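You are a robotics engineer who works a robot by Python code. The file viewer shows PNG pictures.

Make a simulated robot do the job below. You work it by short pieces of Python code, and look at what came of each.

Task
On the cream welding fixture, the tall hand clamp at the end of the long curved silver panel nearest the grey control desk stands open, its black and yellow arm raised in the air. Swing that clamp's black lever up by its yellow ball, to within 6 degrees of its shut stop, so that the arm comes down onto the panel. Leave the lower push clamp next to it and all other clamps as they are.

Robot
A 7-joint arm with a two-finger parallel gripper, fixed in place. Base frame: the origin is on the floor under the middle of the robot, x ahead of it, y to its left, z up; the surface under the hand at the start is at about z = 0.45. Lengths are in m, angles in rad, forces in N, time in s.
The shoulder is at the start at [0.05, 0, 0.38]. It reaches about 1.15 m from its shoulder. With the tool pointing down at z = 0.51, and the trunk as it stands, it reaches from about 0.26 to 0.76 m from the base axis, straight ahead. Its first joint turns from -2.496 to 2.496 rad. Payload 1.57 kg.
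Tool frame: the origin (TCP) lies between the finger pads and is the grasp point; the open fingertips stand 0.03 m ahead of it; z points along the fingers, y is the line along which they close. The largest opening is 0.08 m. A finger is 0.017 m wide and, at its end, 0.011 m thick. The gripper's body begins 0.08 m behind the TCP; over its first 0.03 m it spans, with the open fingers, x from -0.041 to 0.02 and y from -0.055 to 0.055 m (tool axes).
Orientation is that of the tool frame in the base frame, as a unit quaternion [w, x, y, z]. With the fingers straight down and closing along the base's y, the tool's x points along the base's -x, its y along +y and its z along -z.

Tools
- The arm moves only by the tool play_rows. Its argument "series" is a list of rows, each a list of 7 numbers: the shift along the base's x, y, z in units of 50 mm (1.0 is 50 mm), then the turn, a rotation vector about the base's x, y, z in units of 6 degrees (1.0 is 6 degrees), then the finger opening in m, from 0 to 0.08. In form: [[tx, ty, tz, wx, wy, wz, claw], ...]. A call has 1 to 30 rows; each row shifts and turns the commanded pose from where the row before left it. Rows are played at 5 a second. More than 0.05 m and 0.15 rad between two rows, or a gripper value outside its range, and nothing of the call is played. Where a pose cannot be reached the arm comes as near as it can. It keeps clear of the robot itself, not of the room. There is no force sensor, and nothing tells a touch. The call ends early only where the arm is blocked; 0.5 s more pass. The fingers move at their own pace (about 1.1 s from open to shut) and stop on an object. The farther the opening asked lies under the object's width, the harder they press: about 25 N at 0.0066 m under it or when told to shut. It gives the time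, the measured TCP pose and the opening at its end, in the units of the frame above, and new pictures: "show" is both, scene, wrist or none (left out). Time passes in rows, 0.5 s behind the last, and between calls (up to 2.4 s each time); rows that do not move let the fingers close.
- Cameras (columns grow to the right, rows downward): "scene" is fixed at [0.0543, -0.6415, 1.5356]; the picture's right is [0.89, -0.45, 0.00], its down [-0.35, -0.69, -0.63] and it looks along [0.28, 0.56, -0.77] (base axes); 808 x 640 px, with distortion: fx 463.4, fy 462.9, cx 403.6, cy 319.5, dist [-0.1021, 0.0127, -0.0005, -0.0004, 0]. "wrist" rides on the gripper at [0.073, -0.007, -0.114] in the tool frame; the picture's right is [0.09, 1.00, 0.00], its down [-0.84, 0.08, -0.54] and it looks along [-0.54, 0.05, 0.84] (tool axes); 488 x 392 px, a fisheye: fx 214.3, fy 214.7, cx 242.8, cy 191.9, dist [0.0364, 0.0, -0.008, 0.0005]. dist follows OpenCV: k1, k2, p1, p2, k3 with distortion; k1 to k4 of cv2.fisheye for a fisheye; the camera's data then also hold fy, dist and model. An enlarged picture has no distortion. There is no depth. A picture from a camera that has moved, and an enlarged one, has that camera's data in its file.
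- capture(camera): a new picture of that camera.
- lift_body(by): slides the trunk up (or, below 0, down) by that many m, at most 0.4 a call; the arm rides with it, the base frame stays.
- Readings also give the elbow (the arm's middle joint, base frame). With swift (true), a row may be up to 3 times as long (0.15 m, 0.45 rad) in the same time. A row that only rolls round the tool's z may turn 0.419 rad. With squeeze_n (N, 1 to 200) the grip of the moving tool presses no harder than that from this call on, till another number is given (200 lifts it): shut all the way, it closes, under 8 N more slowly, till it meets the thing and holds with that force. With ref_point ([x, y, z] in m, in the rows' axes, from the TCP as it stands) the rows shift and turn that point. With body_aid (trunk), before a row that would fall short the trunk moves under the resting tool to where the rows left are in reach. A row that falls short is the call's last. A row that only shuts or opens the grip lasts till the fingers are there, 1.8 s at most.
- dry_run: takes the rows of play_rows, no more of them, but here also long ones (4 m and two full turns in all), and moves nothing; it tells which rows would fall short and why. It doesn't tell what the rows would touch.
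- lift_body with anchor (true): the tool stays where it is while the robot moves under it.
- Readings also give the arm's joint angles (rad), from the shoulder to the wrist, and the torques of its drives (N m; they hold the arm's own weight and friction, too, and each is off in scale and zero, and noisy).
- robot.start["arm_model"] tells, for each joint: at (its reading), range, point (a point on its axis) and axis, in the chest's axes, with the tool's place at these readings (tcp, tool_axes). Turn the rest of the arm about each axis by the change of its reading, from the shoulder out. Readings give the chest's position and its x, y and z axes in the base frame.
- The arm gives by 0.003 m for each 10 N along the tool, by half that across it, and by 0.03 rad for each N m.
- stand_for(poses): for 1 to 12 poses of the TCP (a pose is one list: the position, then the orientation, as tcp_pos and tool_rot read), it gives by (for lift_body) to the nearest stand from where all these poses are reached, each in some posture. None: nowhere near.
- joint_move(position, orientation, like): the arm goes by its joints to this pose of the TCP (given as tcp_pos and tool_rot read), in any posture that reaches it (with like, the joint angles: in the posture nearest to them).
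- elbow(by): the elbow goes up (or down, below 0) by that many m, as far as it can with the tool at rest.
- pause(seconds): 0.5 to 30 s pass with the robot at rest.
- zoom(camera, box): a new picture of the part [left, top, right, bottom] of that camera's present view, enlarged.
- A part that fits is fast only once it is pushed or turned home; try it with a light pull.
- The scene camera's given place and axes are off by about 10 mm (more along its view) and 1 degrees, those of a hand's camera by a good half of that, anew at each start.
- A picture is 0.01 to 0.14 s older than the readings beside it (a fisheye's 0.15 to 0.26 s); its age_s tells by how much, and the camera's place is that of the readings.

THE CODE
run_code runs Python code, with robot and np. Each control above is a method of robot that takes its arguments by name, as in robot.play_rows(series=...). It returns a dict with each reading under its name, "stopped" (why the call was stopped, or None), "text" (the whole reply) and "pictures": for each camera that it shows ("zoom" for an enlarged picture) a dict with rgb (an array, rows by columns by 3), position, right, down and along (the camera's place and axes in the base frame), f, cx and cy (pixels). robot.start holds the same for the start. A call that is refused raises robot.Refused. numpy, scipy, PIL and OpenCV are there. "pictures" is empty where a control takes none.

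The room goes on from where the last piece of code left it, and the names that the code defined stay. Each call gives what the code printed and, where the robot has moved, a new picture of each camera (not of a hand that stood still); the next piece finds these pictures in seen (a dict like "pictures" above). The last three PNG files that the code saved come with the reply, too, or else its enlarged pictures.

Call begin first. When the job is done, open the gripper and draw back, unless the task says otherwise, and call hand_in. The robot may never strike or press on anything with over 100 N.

Request:
begin()

```text
The code runs in /workdir/runs/start0.
t: 0.0
tcp_pos: [0.3956, -0.0054, 0.7373]
tool_rot: [0.0, 0.0, 1.0, 0.0]
grip_width: 0.0799
joint angles: [-0.164, -0.019, 0.093, 0.328, -0.194, 0.627, 0.113]
joint torques: [0.92, -8.17, -1.34, -4.23, -0.08, 0.07, 0.0]
elbow: [0.1567, -0.0349, 0.993]
trunk travel left (down, up): [-0.1, 0.11]
chest position: [0.0008, 0.001, 0.4641]
chest axes: [[1.0, 0.0, -0.0004], [0.0, 1.0, -0.0008], [0.0004, 0.0008, 1.0]]
at 0 s; pictures: scene, wrist
```

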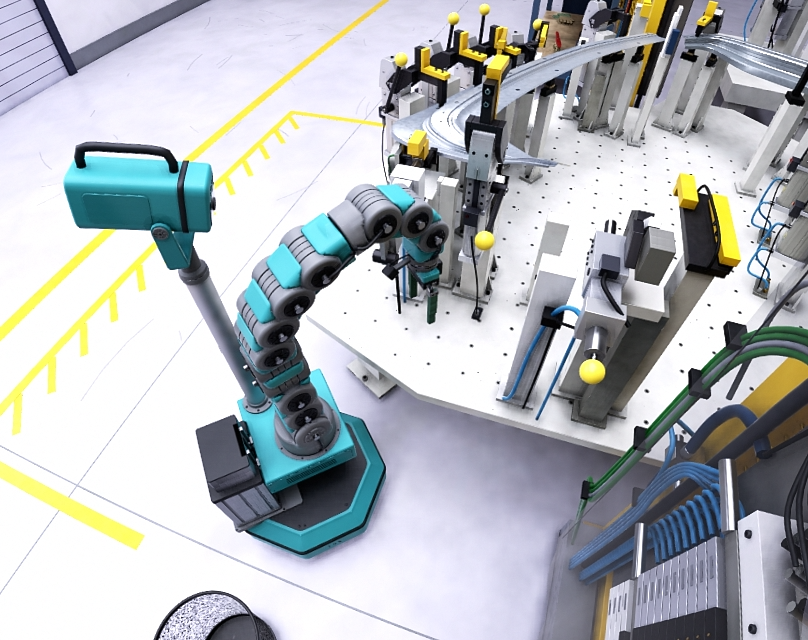

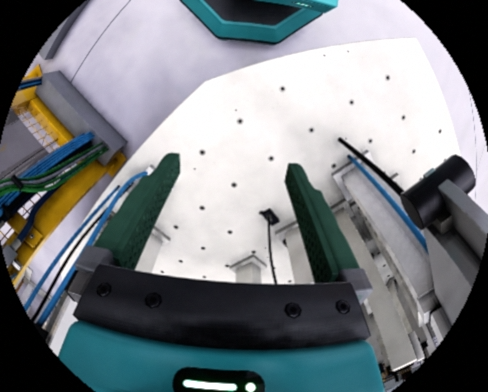

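```python
print(robot.start.keys())
print(robot.start['arm_model'])
for k,v in robot.start['pictures'].items():
    print(k,{a:b for a,b in v.items() if a!='rgb'})
r=robot.zoom(camera='scene',box=[400,40,580,330])
print({a:b for a,b in r['pictures']['zoom'].items() if a!='rgb'}, r['pictures']['zoom']['rgb'].shape)
r=robot.zoom(camera='scene',box=[440,140,540,260])
r=robot.zoom(camera='scene',box=[340,0,808,440])
```

```text
dict_keys(['stopped', 'text', 't', 'tcp_pos', 'tool_rot', 'grip_width', 'joint angles', 'joint torques', 'elbow', 'trunk travel left (down, up)', 'chest position', 'chest axes', 'pictures', 'arm_model'])
{'at': [-0.16389, -0.01868, 0.09268, 0.32777, -0.19426, 0.62727, 0.1138], 'range': [[-2.46091, 2.46091], [-0.41888, 0.64577], [-0.62832, 0.62832], [-0.29671, 0.64577], [-2.86234, 2.86234], [-0.68068, 0.68068], [-3.00197, 3.00197]], 'point': [[0.0498, -0.0003, -0.0847], [0.0457, -0.0012, 0.1442], [0.0388, -0.0092, 0.2876], [0.158, -0.0339, 0.5273], [0.226, -0.0261, 0.5494], [0.3957, -0.0066, 0.4882], [0.3958, -0.0065, 0.4282]], 'axis': [[0.0004, 0.0008, -1.0], [-0.4893, 2.9598, 0.0022], [1.97, 0.3256, 0.1136], [-0.6825, 3.8715, 0.7387], [0.9457, 0.1082, 0.3065], [-0.342, 2.9804, 0.0031], [0.0006, 0.0011, -1.0]], 'slides': [False, False, False, False, False, False, False], 'tcp': [0.3959, -0.0064, 0.2732], 'tool_axes': [[-1.0, -0.0004, -0.0006], [-0.0004, 1.0, 0.0011], [0.0006, 0.0011, -1.0]]}
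scene {'position': array([ 0.0543, -0.6415,  1.5356]), 'right': array([ 0.8932, -0.4497,  0.    ]), 'down': array([-0.3484, -0.6919, -0.6324]), 'along': array([ 0.2844,  0.5648, -0.7747]), 'f': 463.4, 'cx': 403.6, 'cy': 319.5, 'fy': 462.9, 'dist': array([-0.1021,  0.0127, -0.0005, -0.0004,  0.    ]), 'model': 'radial', 'age_s': 0.032}
wrist {'position': array([ 0.323 , -0.0117,  0.8513]), 'right': array([-9.290e-02,  9.957e-01, -1.000e-04]), 'down': array([0.8367, 0.0782, 0.542 ]), 'along': array([ 0.5397,  0.0503, -0.8403]), 'f': 214.3, 'cx': 242.8, 'cy': 191.9, 'fy': 214.7, 'dist': array([ 0.0364,  0.    , -0.008 ,  0.0005]), 'model': 'fisheye', 'age_s': 0.231}
{'position': array([ 0.0543, -0.6415,  1.5356]), 'right': array([ 0.8932, -0.4497,  0.    ]), 'down': array([-0.3484, -0.6919, -0.6324]), 'along': array([ 0.2844,  0.5648, -0.7747]), 'f': 970.2, 'cx': 212.6, 'cy': 618.7, 'age_s': 0.032} (641, 808, 3)
at 0 s; pictures: 002_zoom.png, 003_zoom.png, 004_zoom.png
```

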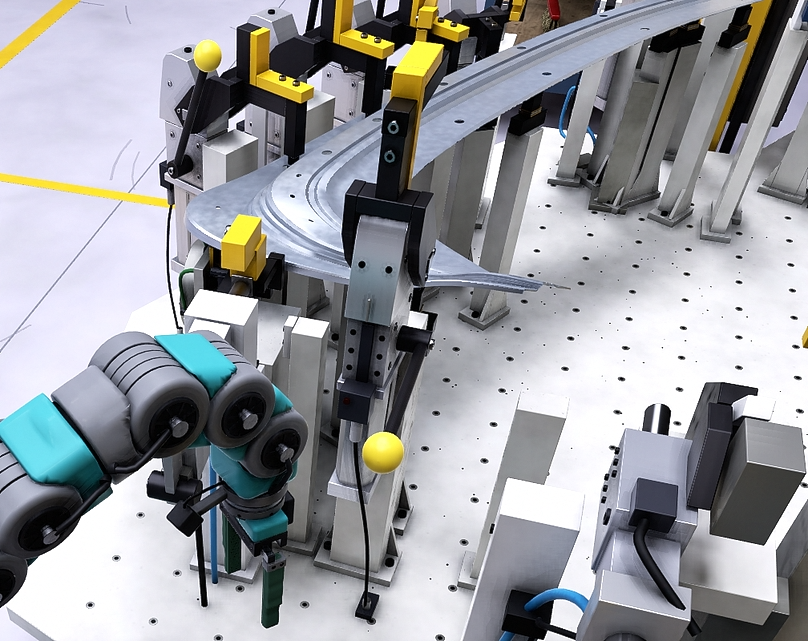

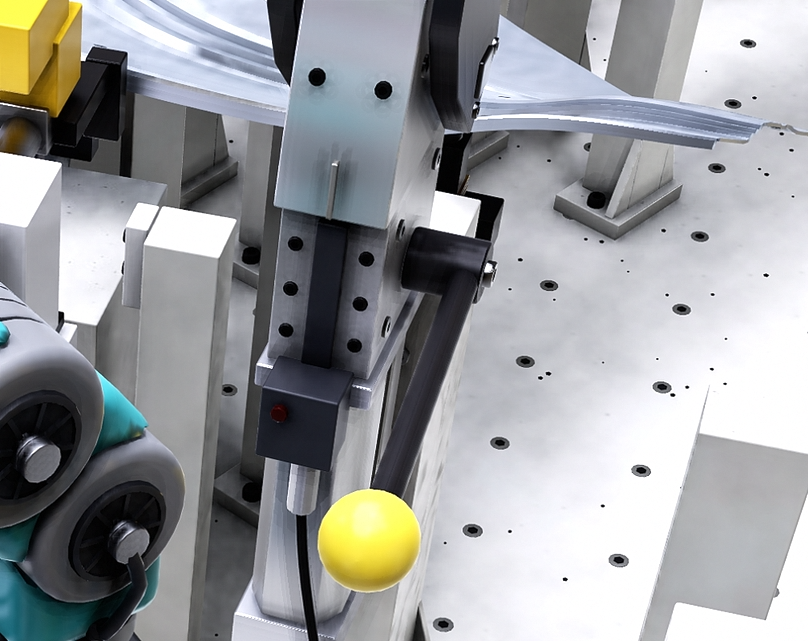

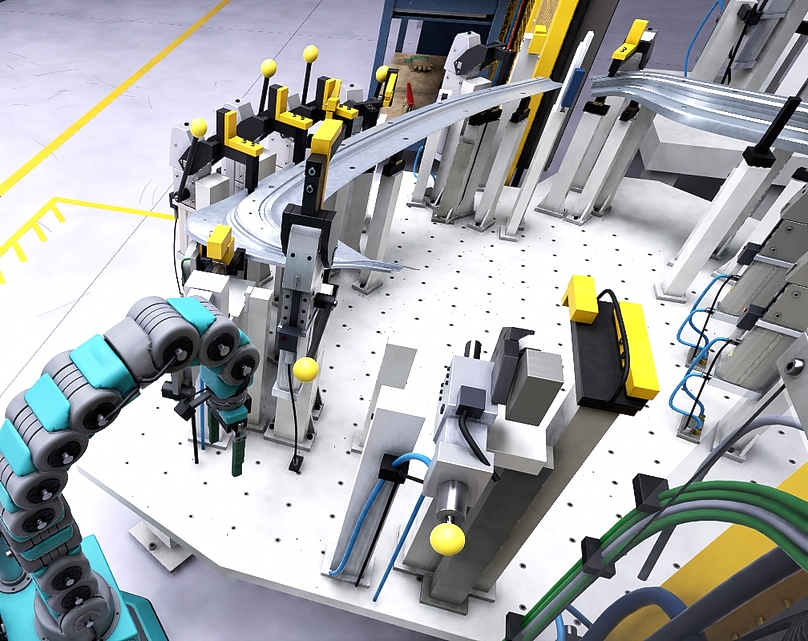

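```python
r=robot.zoom(camera='scene',box=[370,0,520,130])
r=robot.zoom(camera='scene',box=[440,50,540,200])
r=robot.zoom(camera='scene',box=[350,170,520,340])
```

```text
at 0 s; pictures: 005_zoom.png, 006_zoom.png, 007_zoom.png
```

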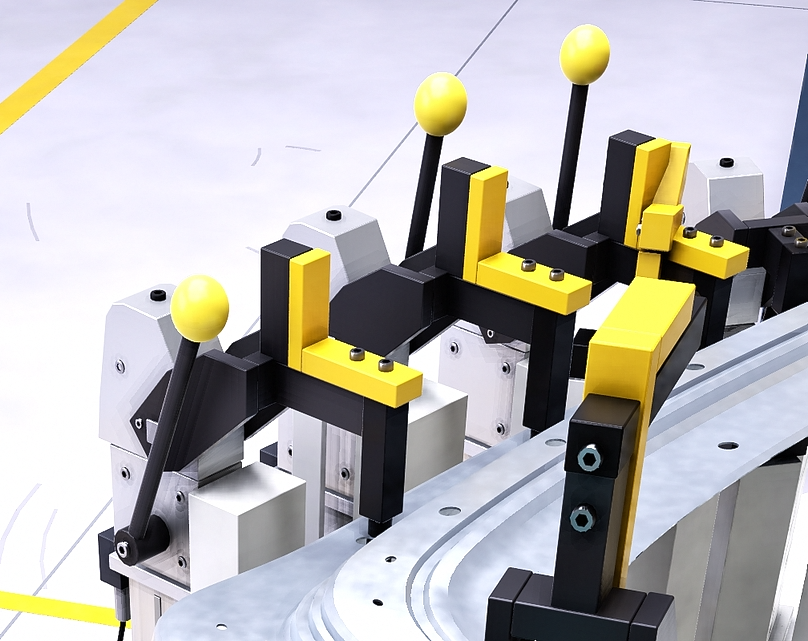

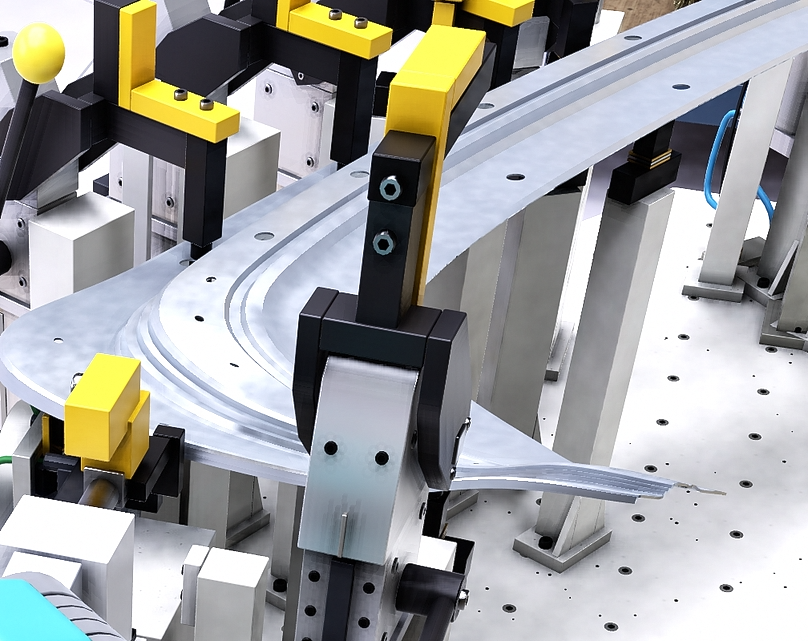

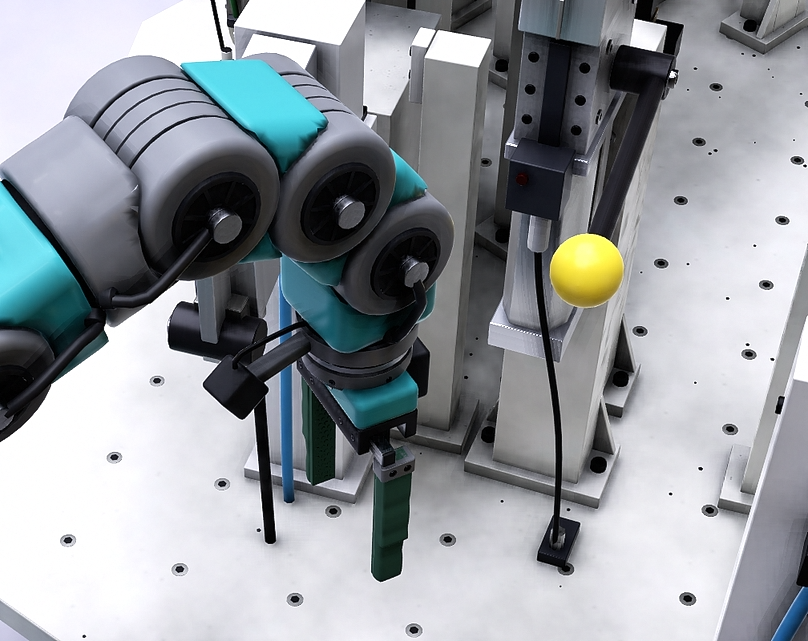

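```python
import numpy as np, cv2
from scipy.spatial.transform import Rotation as Rot
from PIL import Image
np.set_printoptions(precision=4,suppress=True)
def q2R(q): return Rot.from_quat([q[1],q[2],q[3],q[0]]).as_matrix()
def R2q(R):
    x,y,z,w=Rot.from_matrix(R).as_quat(); return [float(w),float(x),float(y),float(z)]
def ray(p,u,v):
    m=p.get('model'); fy=p.get('fy',p['f'])
    K=np.array([[p['f'],0,p['cx']],[0,fy,p['cy']],[0,0,1.]])
    pt=np.array([[[u,v]]],float)
    if m=='fisheye':
        xd=(u-p['cx'])/p['f']; yd=(v-p['cy'])/fy; rd=np.hypot(xd,yd); k=p['dist']; th=rd
        for _ in range(30): th=rd/(1+k[0]*th**2+k[1]*th**4+k[2]*th**6+k[3]*th**8)
        d=np.array([xd/max(rd,1e-9)*np.sin(th),yd/max(rd,1e-9)*np.sin(th),np.cos(th)])
    elif m=='radial':
        x,y=cv2.undistortPointsIter(pt,K,np.array(p['dist'],float),None,None,(3,100,1e-9))[0,0]; d=np.array([x,y,1])
    else:
        d=np.array([(u-p['cx'])/p['f'],(v-p['cy'])/fy,1])
    w=d[0]*np.array(p['right'])+d[1]*np.array(p['down'])+d[2]*np.array(p['along'])
    return np.array(p['position']),w/np.linalg.norm(w)
def proj(p,X):
    d=np.array(X)-p['position']; c=np.array([d@p['right'],d@p['down'],d@p['along']]); m=p.get('model'); fy=p.get('fy',p['f'])
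    if m=='fisheye':
        r=np.hypot(c[0],c[1]); th=np.arctan2(r,c[2]); k=p['dist']; rd=th*(1+k[0]*th**2+k[1]*th**4+k[2]*th**6+k[3]*th**8)
        return np.array([p['cx']+p['f']*rd*c[0]/r,p['cy']+fy*rd*c[1]/r])
    x,y=c[0]/c[2],c[1]/c[2]
    if m=='radial':
        k1,k2,p1,p2,k3=p['dist']; r2=x*x+y*y; s=1+k1*r2+k2*r2**2+k3*r2**3
        x,y=x*s+2*p1*x*y+p2*(r2+2*x*x),y*s+p1*(r2+2*y*y)+2*p2*x*y
    return np.array([p['cx']+p['f']*x,p['cy']+fy*y])
def tri(rays):
    A=np.zeros((3,3));b=np.zeros(3)
    for o,d in rays:
        M=np.eye(3)-np.outer(d,d);A+=M;b+=M@o
    X=np.linalg.solve(A,b)
    return X,[float(np.linalg.norm(np.cross(X-o,d))) for o,d in rays]
def toolR(az,el,roll=0):
    # fingers along azimuth az, elevation el (deg); roll 0: camera below / towards robot
    a,e=np.radians(az),np.radians(el)
    z=np.array([np.cos(a)*np.cos(e),np.sin(a)*np.cos(e),np.sin(e)]); y=np.array([-np.sin(a),np.cos(a),0]); x=np.cross(y,z)
    return np.column_stack([x,y,z])@Rot.from_euler('z',roll,degrees=True).as_matrix()
cur={'p':np.array(robot.start['tcp_pos']),'R':q2R(robot.start['tool_rot'])}
def rows_to(p0,R0,p1,R1,g,step=0.02,astep=5):
    dp=np.array(p1)-p0; rv=Rot.from_matrix(R1@R0.T).as_rotvec()
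    n=int(max(1,np.ceil(np.linalg.norm(dp)/step),np.ceil(np.degrees(np.linalg.norm(rv))/astep)))
    return [[*map(float,dp/n/0.05),*map(float,np.degrees(rv)/n/6),float(g)] for _ in range(n)]
def upd(r):
    cur['p']=np.array(r['tcp_pos']);cur['R']=q2R(r['tool_rot']);cur['r']=r
S0=robot.start['pictures']['scene']
for nm,(u,v) in dict(ball=(484.5,240),piv=(505,191),ball2=(592,371),tip=(431,322)).items():
    o,d=ray(S0,u,v); print(nm,d,[o+d*t for t in (0.9,1.0,1.1,1.2)])
print(proj(S0,[0.3956,-0.0454,0.707]),proj(S0,[0.3956,0.035,0.707]))
for az,el,p in [(20,-30,[0.36,-0.12,0.85]),(20,0,[0.36,-0.12,0.9]),(30,-20,[0.38,-0.15,0.9]),(0,-45,[0.38,-0.1,0.9])]:
    rows=rows_to(cur['p'],cur['R'],p,toolR(az,el),0.08)
    print(az,el,p,robot.dry_run(series=rows)['text'])
```

```text
ball [ 0.4869  0.5877 -0.6461] [array([ 0.4925, -0.1125,  0.9541]), array([ 0.5412, -0.0538,  0.8895]), array([0.5899, 0.005 , 0.8249]), array([0.6386, 0.0638, 0.7603])]
piv [ 0.5464  0.621  -0.562 ] [array([ 0.5461, -0.0826,  1.0298]), array([ 0.6007, -0.0205,  0.9736]), array([0.6553, 0.0416, 0.9174]), array([0.71  , 0.1037, 0.8612])]
ball2 [ 0.5651  0.2755 -0.7777] [array([ 0.5629, -0.3935,  0.8357]), array([ 0.6194, -0.366 ,  0.7579]), array([ 0.6759, -0.3384,  0.6802]), array([ 0.7324, -0.3109,  0.6024])]
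tip [ 0.3348  0.5335 -0.7767] [array([ 0.3556, -0.1613,  0.8365]), array([ 0.3891, -0.108 ,  0.7589]), array([ 0.4225, -0.0546,  0.6812]), array([ 0.456 , -0.0013,  0.6035])]
[419.4438 316.3398] [403.8586 293.5042]
20 -30 [0.36, -0.12, 0.85] every row is in reach
20 0 [0.36, -0.12, 0.9] would fall short: row 19 (row 19: the arm would meet the robot's body; short by 0.01 m and 0.087 rad; another posture of the arm reaches the last pose; with body_aid the robot looks for a place from which the rows are in reach)
30 -20 [0.38, -0.15, 0.9] every row is in reach
0 -45 [0.38, -0.1, 0.9] every row is in reach
at 0 s; pictures: scene, wrist
```

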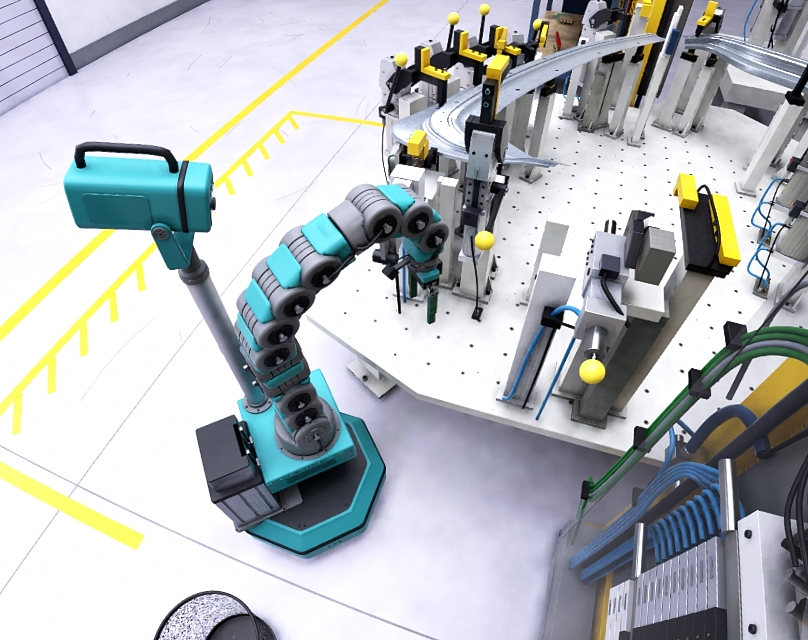

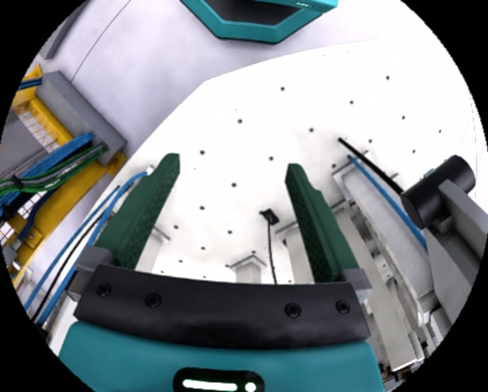

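```python
def go(p,R,g=0.08,step=0.02,astep=5,show='both',**kw):
    rows=rows_to(cur['p'],cur['R'],p,R,g,step,astep)
    out=None
    for i in range(0,len(rows),30):
        out=robot.play_rows(series=rows[i:i+30],show=show if i+30>=len(rows) else 'none',**kw); upd(out)
        if out['stopped']: print('STOPPED',out['stopped']);break
    print(out['text'])
    return out
views=[]
r=go([0.33,-0.08,0.78],toolR(0,-80),show='none')
r=go([0.36,-0.14,0.88],toolR(25,-25)); views.append(r)
```

```text
t: 1.7
tcp_pos: [0.3315, -0.0806, 0.7804]
tool_rot: [0.089, -0.001, 0.996, 0.0]
grip_width: 0.0799
joint angles: [-0.063, -0.103, 0.157, 0.351, -0.337, 0.62, 0.002]
joint torques: [0.38, -4.72, -2.11, -5.29, -0.07, 0.14, 0.01]
elbow: [0.0491, -0.0809, 0.9915]
joints allow a turn about the tool's z of: [1.396, -3.316]
trunk travel left (down, up): [-0.1, 0.11]
chest position: [0.0004, 0.0008, 0.4641]
chest axes: [[1.0, 0.0, 0.0004], [0.0, 1.0, -0.0004], [-0.0004, 0.0004, 1.0]]
t: 5.3
tcp_pos: [0.358, -0.1396, 0.8808]
tool_rot: [0.523, -0.182, 0.825, 0.115]
grip_width: 0.0799
joint angles: [0.061, -0.237, 0.572, 0.38, -0.665, 0.426, -0.422]
joint torques: [0.5, -2.27, -4.62, -2.25, 0.67, -0.72, -0.01]
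elbow: [-0.0515, -0.2372, 0.8607]
joints allow a turn about the tool's z of: [4.014, -3.142]
trunk travel left (down, up): [-0.1, 0.11]
chest position: [-0.0004, 0.0, 0.465]
chest axes: [[1.0, 0.0, 0.001], [0.0, 1.0, 0.0003], [-0.001, -0.0003, 1.0]]
at 5 s; pictures: scene, wrist
```

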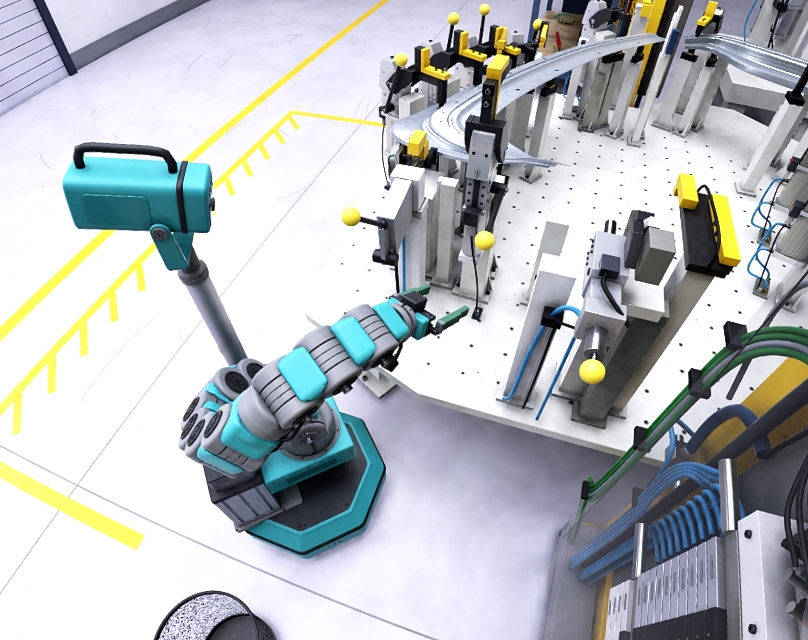

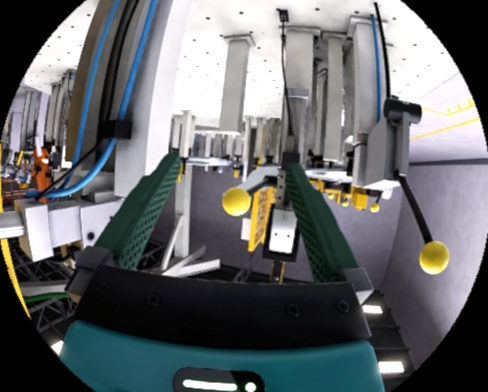

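```python
def yellow(p,u,v,rad=25):
    im=p['rgb'].astype(int); 
    m=((im[...,0]-im[...,2]>60)&(im[...,1]-im[...,2]>45)&(im[...,0]>110)).astype(np.uint8)
    from scipy import ndimage as ndi
    m=ndi.binary_fill_holes(m)
    lab,n=ndi.label(m); l=lab[int(v),int(u)]
    ys,xs=np.nonzero(lab==l)
    return xs.mean(),ys.mean(),np.sqrt(len(xs)/np.pi)
def save(p,name,flip=False,sc=1):
    im=Image.fromarray(p['rgb'])
    if flip: im=im.rotate(180)
    if sc!=1: im=im.resize((int(im.width*sc),int(im.height*sc)),Image.LANCZOS)
    im.save(name)
W=seen['wrist'];S=seen['scene']
for nm,w,s in [('ball',(237,201),(484,240)),('push',(434,257),(351,216))]:
    a=yellow(W,*w);b=yellow(S,*s);print(a,b)
    X,e=tri([ray(W,*a[:2]),ray(S,*b[:2])]);print(nm,X,e,a[2]/214*np.linalg.norm(X-W['position']),b[2]/463*np.linalg.norm(X-S['position']))
z=robot.zoom(camera='wrist',box=[190,110,350,290]);Z1=z['pictures']['zoom'];save(Z1,'a.png',True)
z=robot.zoom(camera='scene',box=[330,120,530,330]);save(z['pictures']['zoom'],'b.png')
```

```text
(np.float64(235.81742043551088), np.float64(200.79899497487438), np.float64(13.785173268832098)) (np.float64(484.12459016393444), np.float64(240.07213114754097), np.float64(9.853147481188747))
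ball [ 0.5199 -0.0702  0.9153] [0.006003035306258122, 0.006003035306258047] 0.02015470546486311 0.020499055949493784
(np.float64(434.0028943560058), np.float64(256.4905933429812), np.float64(14.830783234644061)) (np.float64(350.42446043165467), np.float64(216.28057553956833), np.float64(9.40692023773423))
push [0.2911 0.0809 0.9434] [0.005841063140262447, 0.005841063140262351] 0.020626310510324087 0.019577808136820595
at 5 s; pictures: a.png, b.png
```

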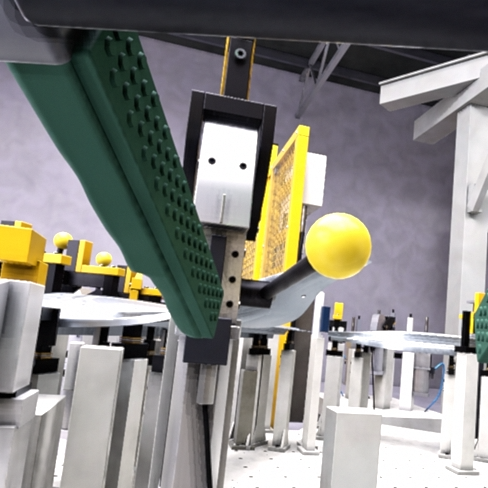

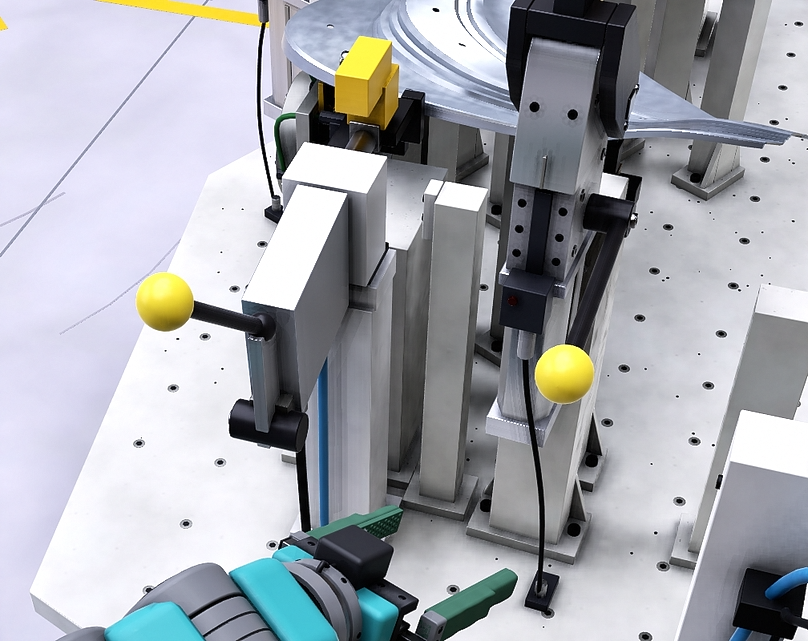

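```python
V=[dict(W=W,S=S,Z=[Z1],p=cur['p'].copy(),R=cur['R'].copy())]
b2=yellow(S,592,371);o,d=ray(S,*b2[:2]);print(b2,[o+d*t for t in(0.7,0.75,0.8)])
for nm,uv in dict(post=(556,263),post2=(555,225),cl=(608,265),blk=(655,235)).items():
    o,d=ray(S,*uv);print(nm,[o+d*(z-o[2])/d[2] for z in(0.8,0.9,1.0)])
rows=rows_to(cur['p'],cur['R'],[0.42,-0.19,1.02],toolR(50,-35),0.08)
print(robot.dry_run(series=rows)['text'])
r=go([0.42,-0.19,1.02],toolR(50,-35))
```

```text
(np.float64(591.8197674418604), np.float64(371.1453488372093), np.float64(12.815923738491737)) [array([ 0.4496, -0.4486,  0.991 ]), array([ 0.4778, -0.4349,  0.9521]), array([ 0.5061, -0.4211,  0.9132])]
post [array([ 0.7144, -0.113 ,  0.8   ]), array([ 0.6247, -0.1848,  0.9   ]), array([ 0.5349, -0.2567,  1.    ])]
post2 [array([ 0.8007, -0.0027,  0.8   ]), array([ 0.6992, -0.0895,  0.9   ]), array([ 0.5977, -0.1764,  1.    ])]
cl [array([ 0.822 , -0.1728,  0.8   ]), array([ 0.7177, -0.2365,  0.9   ]), array([ 0.6133, -0.3002,  1.    ])]
blk [array([ 1.0111, -0.1445,  0.8   ]), array([ 0.881, -0.212,  0.9  ]), array([ 0.751 , -0.2796,  1.    ])]
would fall short: row 7, 8, 9 (row 7: joint 6 at its end (1 is at the shoulder); short by 0.005 m and 0.017 rad; the last pose is in reach with the trunk moved by 0.1 m; with body_aid the robot looks for a place from which the rows are in reach)
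t: 8.3
tcp_pos: [0.4057, -0.1786, 0.9846]
tool_rot: [0.448, -0.329, 0.812, 0.177]
grip_width: 0.0799
joint angles: [-1.178, -0.204, 0.253, 0.082, -0.969, 0.686, -0.62]
joint torques: [0.97, 6.93, -6.05, 0.15, 1.06, -0.64, -0.02]
elbow: [0.1017, -0.28, 0.9409]
out of reach, approached as far as the arm can: row 7 (row 7: joint 6 at its end (1 is at the shoulder); short by 0.004 m and 0.017 rad)
joints allow a turn about the tool's z of: [3.665, -2.443]
trunk travel left (down, up): [-0.1, 0.11]
chest position: [0.0001, -0.0003, 0.4646]
chest axes: [[1.0, 0.0001, 0.0001], [-0.0001, 1.0, 0.0009], [-0.0001, -0.0009, 1.0]]
at 8 s; pictures: scene, wrist
```

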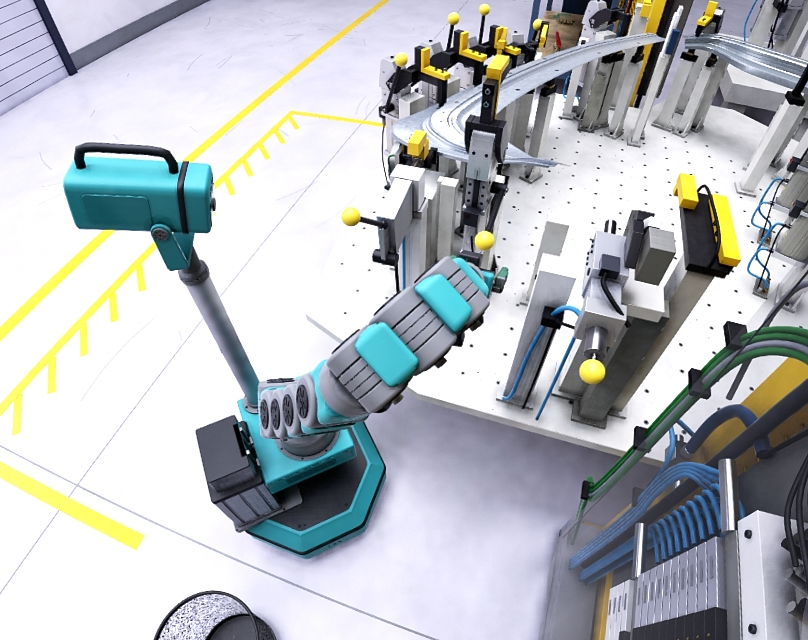

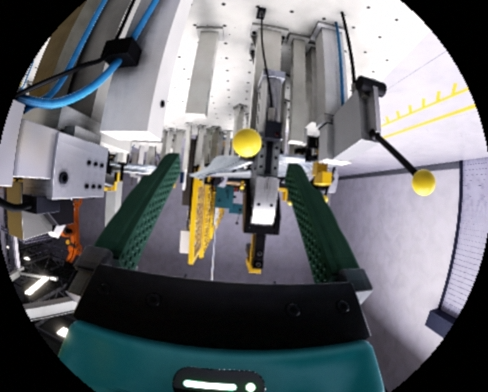

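```python
W=seen['wrist'];S=seen['scene']
z=robot.zoom(camera='wrist',box=[200,100,310,210]);Za=z['pictures']['zoom'];save(Za,'a.png',False,1.5)
z=robot.zoom(camera='wrist',box=[200,170,310,280]);Zb=z['pictures']['zoom'];save(Zb,'b.png',False,1.5)
print({a:b for a,b in Za.items() if a!='rgb'},Za['rgb'].shape)
V.append(dict(W=W,S=S,Z=[Za,Zb],p=cur['p'].copy(),R=cur['R'].copy()))
a=yellow(W,247,143);print(a)
print(tri([ray(W,*a[:2]),ray(V[0]['W'],235.8,200.8)]))
print(tri([ray(W,*a[:2]),ray(S,484.1,240.1)]))
a=yellow(W,423,182);print(a)
print(tri([ray(W,*a[:2]),ray(V[0]['W'],434.0,256.5)]))
```

```text
{'position': array([ 0.3132, -0.2767,  0.984 ]), 'right': array([-0.7255,  0.6829, -0.0857]), 'down': array([-0.066 ,  0.0547,  0.9963]), 'along': array([0.685 , 0.7285, 0.0054]), 'f': 877.5, 'cx': 187.5, 'cy': 410.8, 'age_s': 0.216} (488, 488, 3)
(np.float64(246.58321060382917), np.float64(142.73932253313697), np.float64(14.701442538703265))
(array([ 0.5124, -0.0669,  0.9174]), [0.0010538193816823469, 0.0010538193816826019])
(array([ 0.5142, -0.0742,  0.9183]), [0.007132232753717472, 0.0071322327537175975])
(np.float64(423.13015184381777), np.float64(182.2472885032538), np.float64(12.11366408361762))
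(array([0.2885, 0.0991, 0.9471]), [0.0004980849933262422, 0.0004980849933262896])
at 8 s; pictures: a.png, b.png
```

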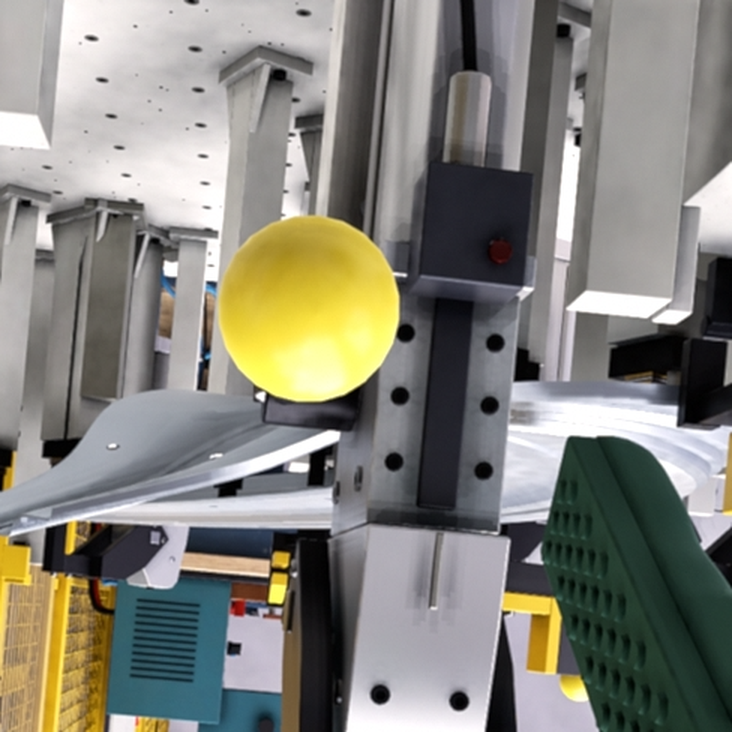

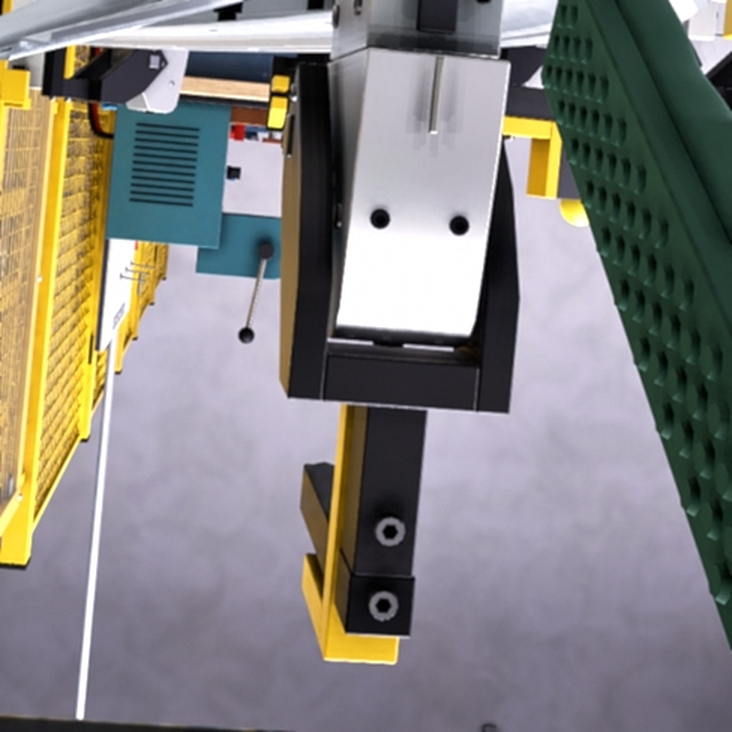

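```python
AM=robot.start['arm_model']
def fk(q,chest=np.array([0,0,0.4645])):
    T=np.eye(4);pts=[]
    for i in range(7):
        ax=np.array(AM['axis'][i]);pt=np.array(AM['point'][i])
        pts.append(T[:3,:3]@pt+T[:3,3]+chest)
        Rm=Rot.from_rotvec(ax*(q[i]-AM['at'][i])).as_matrix()
        M=np.eye(4);M[:3,:3]=Rm;M[:3,3]=pt-Rm@pt;T=T@M
    return T[:3,:3]@np.array(AM['tcp'])+T[:3,3]+chest, T[:3,:3]@np.array(AM['tool_axes']).T,np.array(pts)
for rr in (views[0],cur['r']):
    p,R,pts=fk(rr['joint angles'],np.array(rr['chest position']));print(p,rr['tcp_pos'],np.degrees(Rot.from_matrix(R@q2R(rr['tool_rot']).T).magnitude()));print(pts)
Zs=robot.zoom(camera='scene',box=[440,140,540,260])['pictures']['zoom'];save(Zs,'a.png')
f=lambda u,v:((u+.5)/1.5-.5,(v+.5)/1.5-.5)
g=lambda u,v:(487-u,487-v)
obs={'hR':[(Za,f(380,694)),(Z1,g(243,166)),(Zs,(383,90))],
'hL':[(Za,f(459,701)),(Z1,g(212,161)),(Zs,(317,76))],
'r1':[(Za,f(394,461)),(Z1,g(235,254)),(Zs,(366,259))],
'r2':[(Za,f(400,395)),(Z1,g(232,279)),(Zs,(360,303))],
'r3':[(Za,f(406,332)),(Z1,g(230,304)),(Zs,(354,345))]}
for k,o in obs.items():
    print(k,tri([ray(p,*uv) for p,uv in o[:2]]),tri([ray(p,*uv) for p,uv in o]))
```

```text
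[ 0.3767 -0.1106  0.8565] [0.358, -0.1396, 0.8808] 0.19765911165715455
[[ 0.0494 -0.0003  0.3803]
 [ 0.0452 -0.0003  0.6092]
 [-0.0488 -0.0013  0.718 ]
 [-0.0299 -0.2187  0.8751]
 [ 0.0232 -0.2253  0.9232]
 [ 0.1998 -0.1918  0.9478]
 [ 0.2492 -0.1691  0.9224]]
[ 0.4256 -0.0463  1.0235] [0.4057, -0.1786, 0.9846] 0.158391833375667
[[ 0.0499 -0.0006  0.3799]
 [ 0.0483 -0.0046  0.6088]
 [ 0.0228 -0.0834  0.7263]
 [ 0.123  -0.1416  0.9689]
 [ 0.1476 -0.1684  1.031 ]
 [ 0.2936 -0.1711  1.1386]
 [ 0.3305 -0.1362  1.1065]]
hR (array([0.5981, 0.0786, 1.0099]), [0.0004306696764822969, 0.00043066967648231364]) (array([0.5997, 0.073 , 1.0085]), [0.00531396332853411, 0.005122226771352099, 0.01031109751543294])
hL (array([0.5799, 0.0998, 1.0101]), [0.0004711091525137898, 0.0004711091525136941]) (array([0.5808, 0.0931, 1.0086]), [0.005203967803161612, 0.005262799811985575, 0.010264636237983973])
r1 (array([0.6021, 0.0801, 0.929 ]), [0.0004952188429636152, 0.0004952188429636998]) (array([0.6039, 0.0738, 0.9278]), [0.006007983610634445, 0.005684389646405144, 0.011563649225544745])
r2 (array([0.6018, 0.0801, 0.9061]), [0.00034914248558628926, 0.00034914248558635925]) (array([0.6043, 0.0743, 0.905 ]), [0.006120113148901139, 0.0058881694744557815, 0.011922986658863167])
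r3 (array([0.6014, 0.0794, 0.884 ]), [0.0007823476769083793, 0.0007823476769085276]) (array([0.6045, 0.0741, 0.8829]), [0.00660218776724597, 0.005500828490075261, 0.011997081966297124])
at 8 s; pictures: a.png
```

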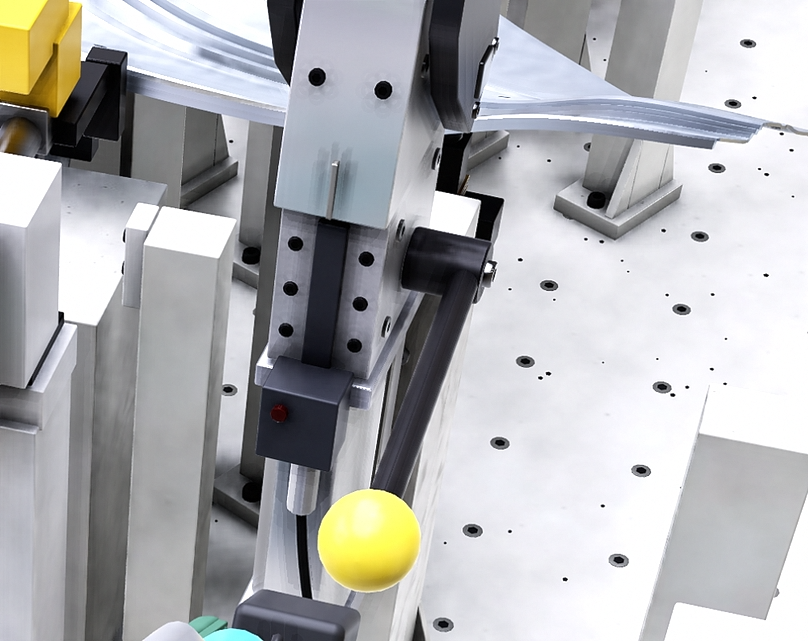

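```python
r=robot.lift_body(by=0.1,anchor=True);upd(r);print(r['text'])
for p,az,el,ro in [([0.48,-0.17,1.08],65,-35,0),([0.52,-0.16,1.08],70,-30,0),([0.55,-0.12,1.10],70,-30,0),([0.44,-0.02,1.08],10,-40,0),([0.5,-0.1,1.05],40,-45,0)]:
    rows=rows_to(cur['p'],cur['R'],p,toolR(az,el,ro),0.08,0.03,8)
    print(p,az,el,robot.dry_run(series=rows)['text'])
```

```text
t: 10.4
tcp_pos: [0.4046, -0.1789, 0.9828]
tool_rot: [0.45, -0.328, 0.812, 0.177]
grip_width: 0.0799
joint angles: [-0.944, -0.323, 0.452, 0.246, -1.119, 0.606, -0.426]
joint torques: [0.51, 5.27, -4.87, 0.76, 0.75, -0.87, -0.05]
elbow: [0.0903, -0.3408, 0.9422]
trunk travel left (down, up): [-0.2, 0.01]
chest position: [-0.0008, -0.0006, 0.5661]
chest axes: [[1.0, 0.0, 0.0002], [0.0, 1.0, 0.0013], [-0.0002, -0.0013, 1.0]]
[0.48, -0.17, 1.08] 65 -35 would fall short: row 3, 4, 5 (row 3: joint 6 at its end (1 is at the shoulder); short by 0.018 m and 0.052 rad; no clear posture reaches the last pose from here; it does with the tool turned by [0.122, -0.175, -0.157] rad about the base axes; with body_aid the robot looks for a place from which the rows are in reach)
[0.52, -0.16, 1.08] 70 -30 would fall short: row 3, 4, 5, 6 (row 3: joint 6 at its end (1 is at the shoulder); short by 0.005 m and 0.017 rad; no clear posture reaches the last pose from here; it does with the tool turned by [0.14, -0.157, -0.157] rad about the base axes; with body_aid the robot looks for a place from which the rows are in reach)
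[0.55, -0.12, 1.1] 70 -30 would fall short: row 4, 5, 6, 7 (row 4: joint 6 at its end (1 is at the shoulder); short by 0.016 m and 0.035 rad; no clear posture reaches the last pose from here; it does with the tool turned by [0.14, -0.157, -0.157] rad about the base axes; with body_aid the robot looks for a place from which the rows are in reach)
[0.44, -0.02, 1.08] 10 -40 every row is in reach
[0.5, -0.1, 1.05] 40 -45 every row is in reach
at 10 s; pictures: scene, wrist
```

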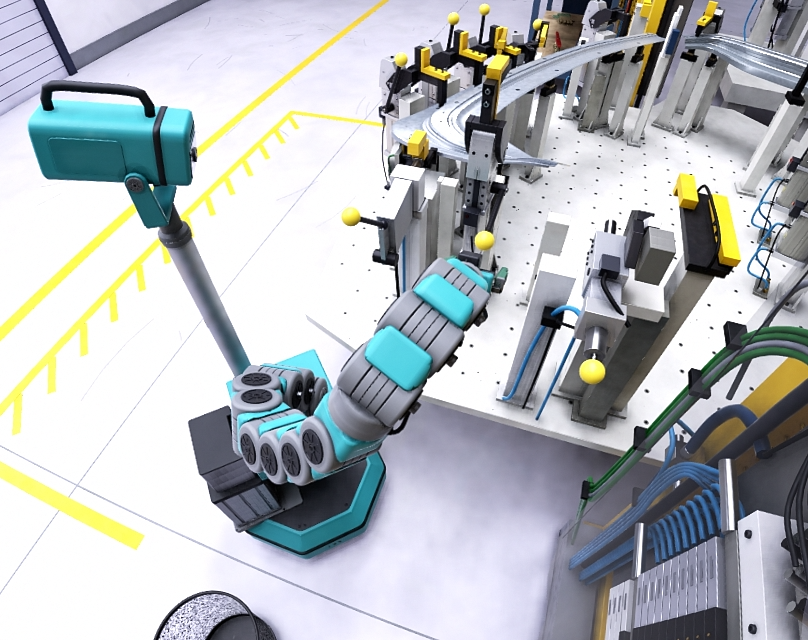

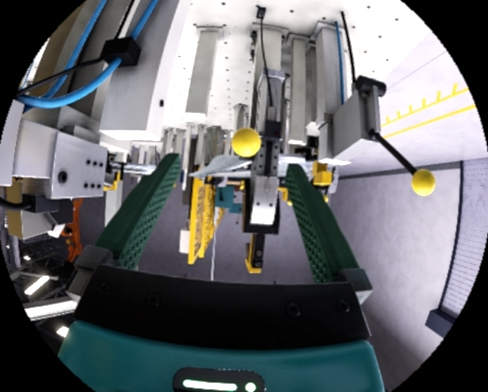

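```python
def safe_go(p,R,g=0.08,step=0.02,astep=5,**kw):
    rows=rows_to(cur['p'],cur['R'],p,R,g,step,astep)
    t=robot.dry_run(series=rows[:30])['text']
    if 'every row' not in t: print('NOT MOVED',t); return None
    return go(p,R,g,step,astep,**kw)
r=safe_go([0.47,-0.15,1.08],toolR(40,-35),show='none')
if r: r=safe_go([0.57,-0.16,1.09],toolR(42,-40))
```

```text
t: 12.3
tcp_pos: [0.4712, -0.1513, 1.081]
tool_rot: [0.431, -0.305, 0.834, 0.16]
grip_width: 0.0799
joint angles: [-1.271, -0.145, 0.264, 0.026, -1.072, 0.675, -0.681]
joint torques: [0.8, 6.05, -7.44, -1.7, 1.17, -0.38, -0.01]
elbow: [0.1517, -0.2251, 1.061]
joints allow a turn about the tool's z of: [3.665, -2.618]
trunk travel left (down, up): [-0.2, 0.01]
chest position: [0.0005, -0.0009, 0.5643]
chest axes: [[1.0, -0.0002, -0.0003], [0.0002, 1.0, 0.0005], [0.0003, -0.0005, 1.0]]
NOT MOVED would fall short: row 2, 3, 4, 5 (row 2: joint 6 at its end (1 is at the shoulder); short by 0.017 m and 0.017 rad; no clear posture reaches the last pose from here; it does with the tool turned by [-0.122, -0.105, -0.192] rad about the base axes; with body_aid the robot looks for a place from which the rows are in reach)
at 12 s; pictures: scene, wrist
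```

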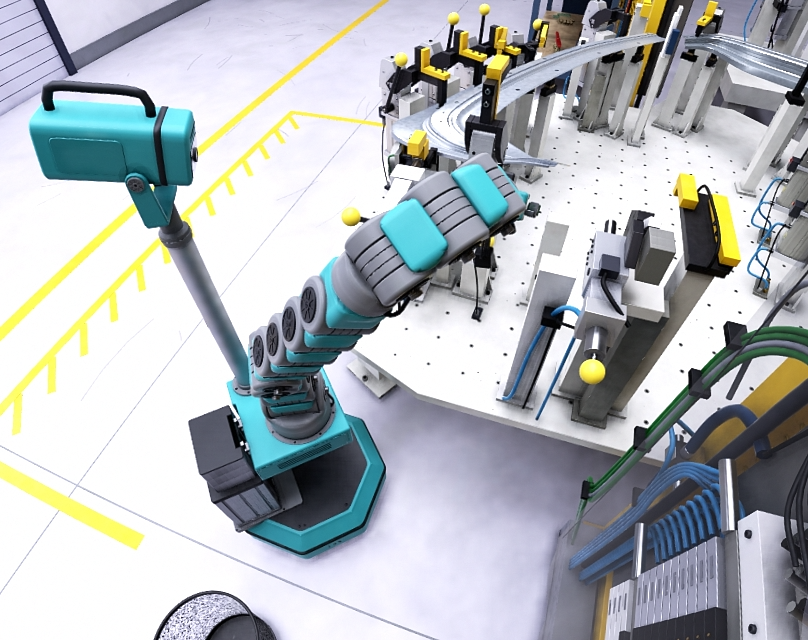

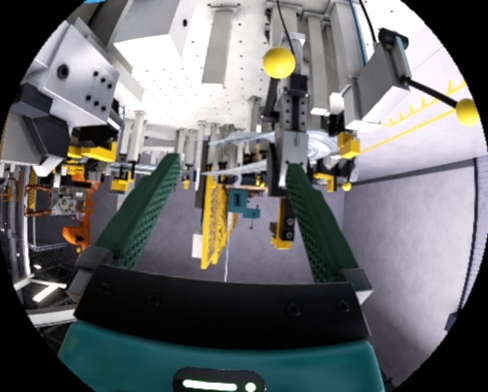

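```python
W=seen['wrist']
Zc=robot.zoom(camera='wrist',box=[225,38,345,158])['pictures']['zoom'];save(Zc,'a.png',False,1.5)
Zd=robot.zoom(camera='wrist',box=[225,130,345,250])['pictures']['zoom'];save(Zd,'b.png',False,1.5)
V.append(dict(W=W,Z=[Zc,Zd],p=cur['p'].copy(),R=cur['R'].copy()))
for p,az,el,ro in [([0.57,-0.16,1.07],25,-30,0),([0.6,-0.18,1.08],20,-25,0),([0.6,-0.18,1.08],30,-15,0),([0.62,-0.2,1.10],20,-20,0),([0.62,-0.2,1.10],20,-20,-60),([0.62,-0.2,1.10],20,-20,60)]:
    rows=rows_to(cur['p'],cur['R'],p,toolR(az,el,ro),0.08,0.03,8)
    print(p,az,el,ro,robot.dry_run(series=rows)['text'])
for nm,uv in dict(a=(15,148),b=(60,140),c=(110,150),d=(70,75)).items(): print(nm,ray(W,*uv))
```

```text
[0.57, -0.16, 1.07] 25 -30 0 every row is in reach
[0.6, -0.18, 1.08] 20 -25 0 every row is in reach
[0.6, -0.18, 1.08] 30 -15 0 every row is in reach
[0.62, -0.2, 1.1] 20 -20 0 every row is in reach
[0.62, -0.2, 1.1] 20 -20 -60 every row is in reach
[0.62, -0.2, 1.1] 20 -20 60 every row is in reach
a (array([ 0.3727, -0.2433,  1.0898]), array([ 0.9479, -0.2936, -0.1236]))
b (array([ 0.3727, -0.2433,  1.0898]), array([ 0.9773, -0.1074, -0.1827]))
c (array([ 0.3727, -0.2433,  1.0898]), array([ 0.9777,  0.1181, -0.1735]))
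d (array([ 0.3727, -0.2433,  1.0898]), array([ 0.8937, -0.1283, -0.4299]))
at 12 s; pictures: scene, wrist, a.png, b.png
```

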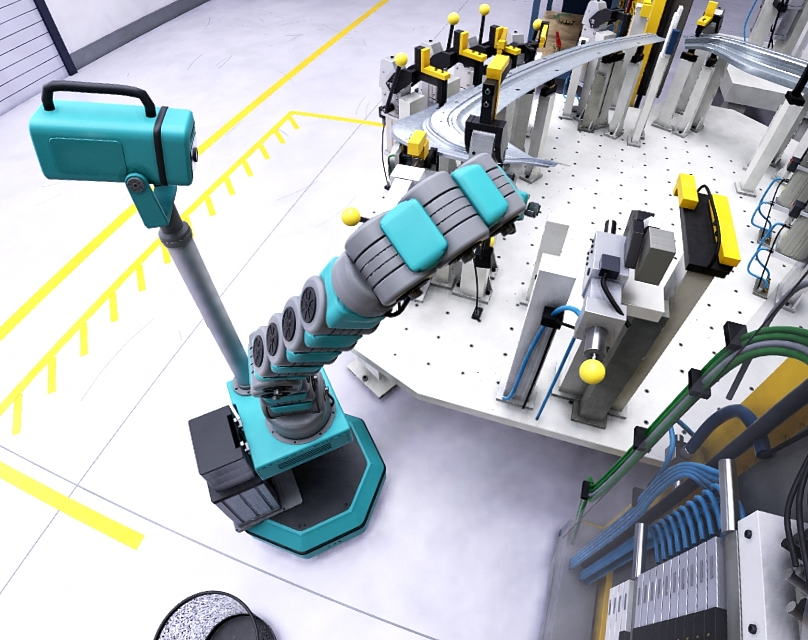

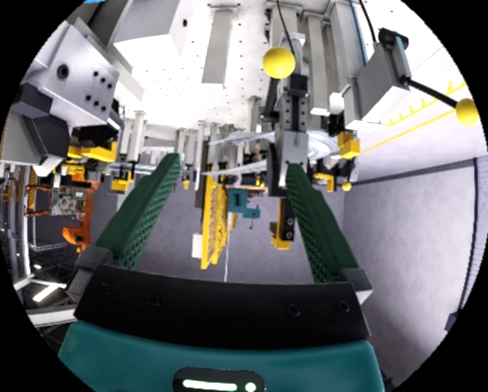

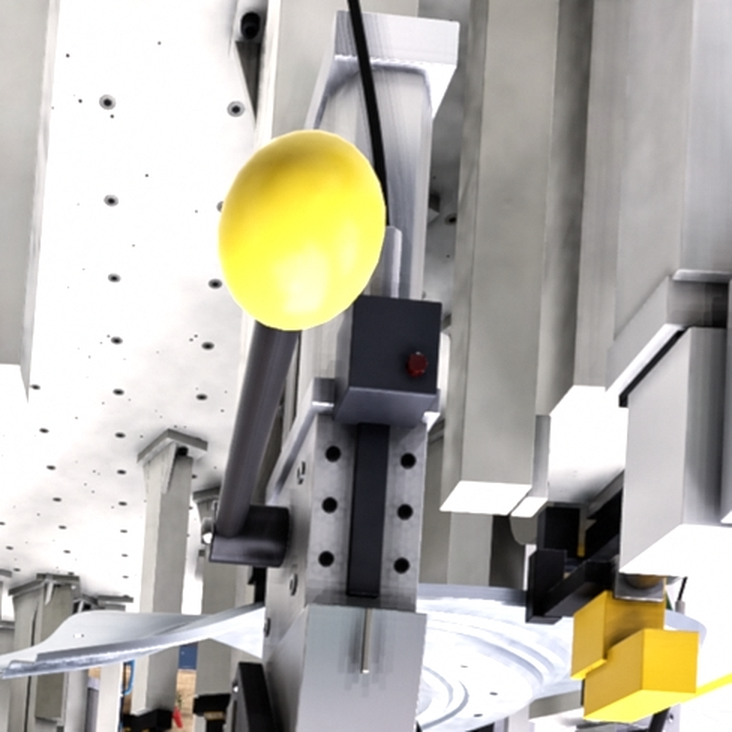

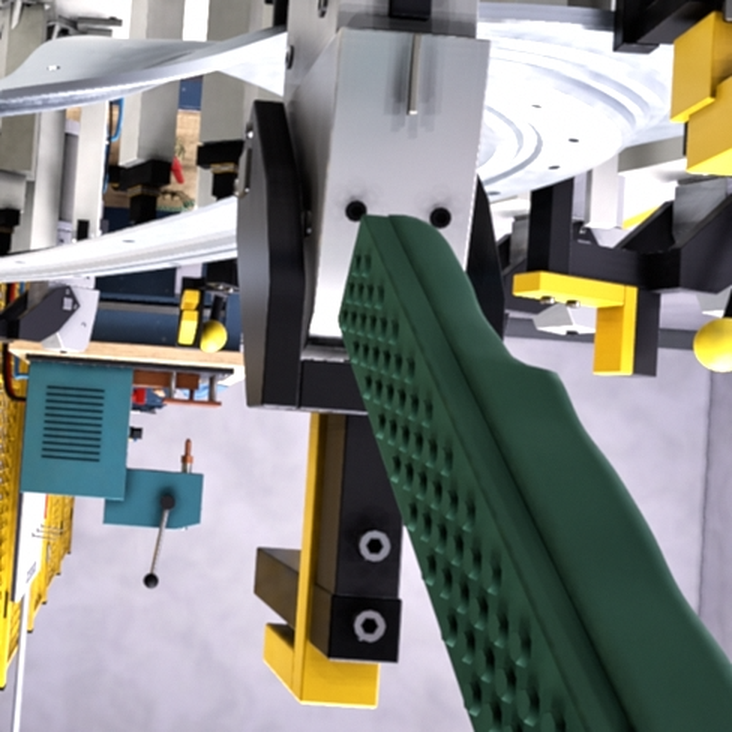

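```python
r=safe_go([0.56,-0.13,1.11],toolR(35,-25),show='none')
for p,az,el,ro in [([0.65,-0.11,1.11],35,-25,0),([0.65,-0.11,1.11],40,-20,0),([0.65,-0.10,1.11],45,-15,0),([0.63,-0.11,1.10],35,-25,0),([0.63,-0.11,1.10],30,-25,0)]:
    rows=rows_to(cur['p'],cur['R'],p,toolR(az,el,ro),0.08,0.03,8)
    print(p,az,el,ro,robot.dry_run(series=rows)['text'])
```

```text
t: 13.8
tcp_pos: [0.5608, -0.1271, 1.1102]
tool_rot: [0.511, -0.252, 0.806, 0.162]
grip_width: 0.0799
joint angles: [-1.471, -0.143, 0.278, 0.009, -1.192, 0.578, -0.634]
joint torques: [1.05, 5.67, -7.97, -0.35, 1.15, -0.54, 0.01]
elbow: [0.1986, -0.2047, 1.0574]
joints allow a turn about the tool's z of: [3.84, -2.793]
trunk travel left (down, up): [-0.2, 0.01]
chest position: [0.0007, -0.0009, 0.5641]
chest axes: [[1.0, 0.0, -0.0007], [0.0, 1.0, 0.0004], [0.0007, -0.0004, 1.0]]
[0.65, -0.11, 1.11] 35 -25 0 would fall short: row 4 (row 4: joint 1 at its end (1 is at the shoulder); short by 0.012 m and 0.0 rad; no clear posture reaches the last pose from here; it does with the tool turned by [-0.087, -0.07, -0.244] rad about the base axes; with body_aid the robot looks for a place from which the rows are in reach)
[0.65, -0.11, 1.11] 40 -20 0 every row is in reach
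[0.65, -0.1, 1.11] 45 -15 0 every row is in reach
[0.63, -0.11, 1.1] 35 -25 0 every row is in reach
[0.63, -0.11, 1.1] 30 -25 0 every row is in reach
at 14 s; pictures: scene, wrist
```

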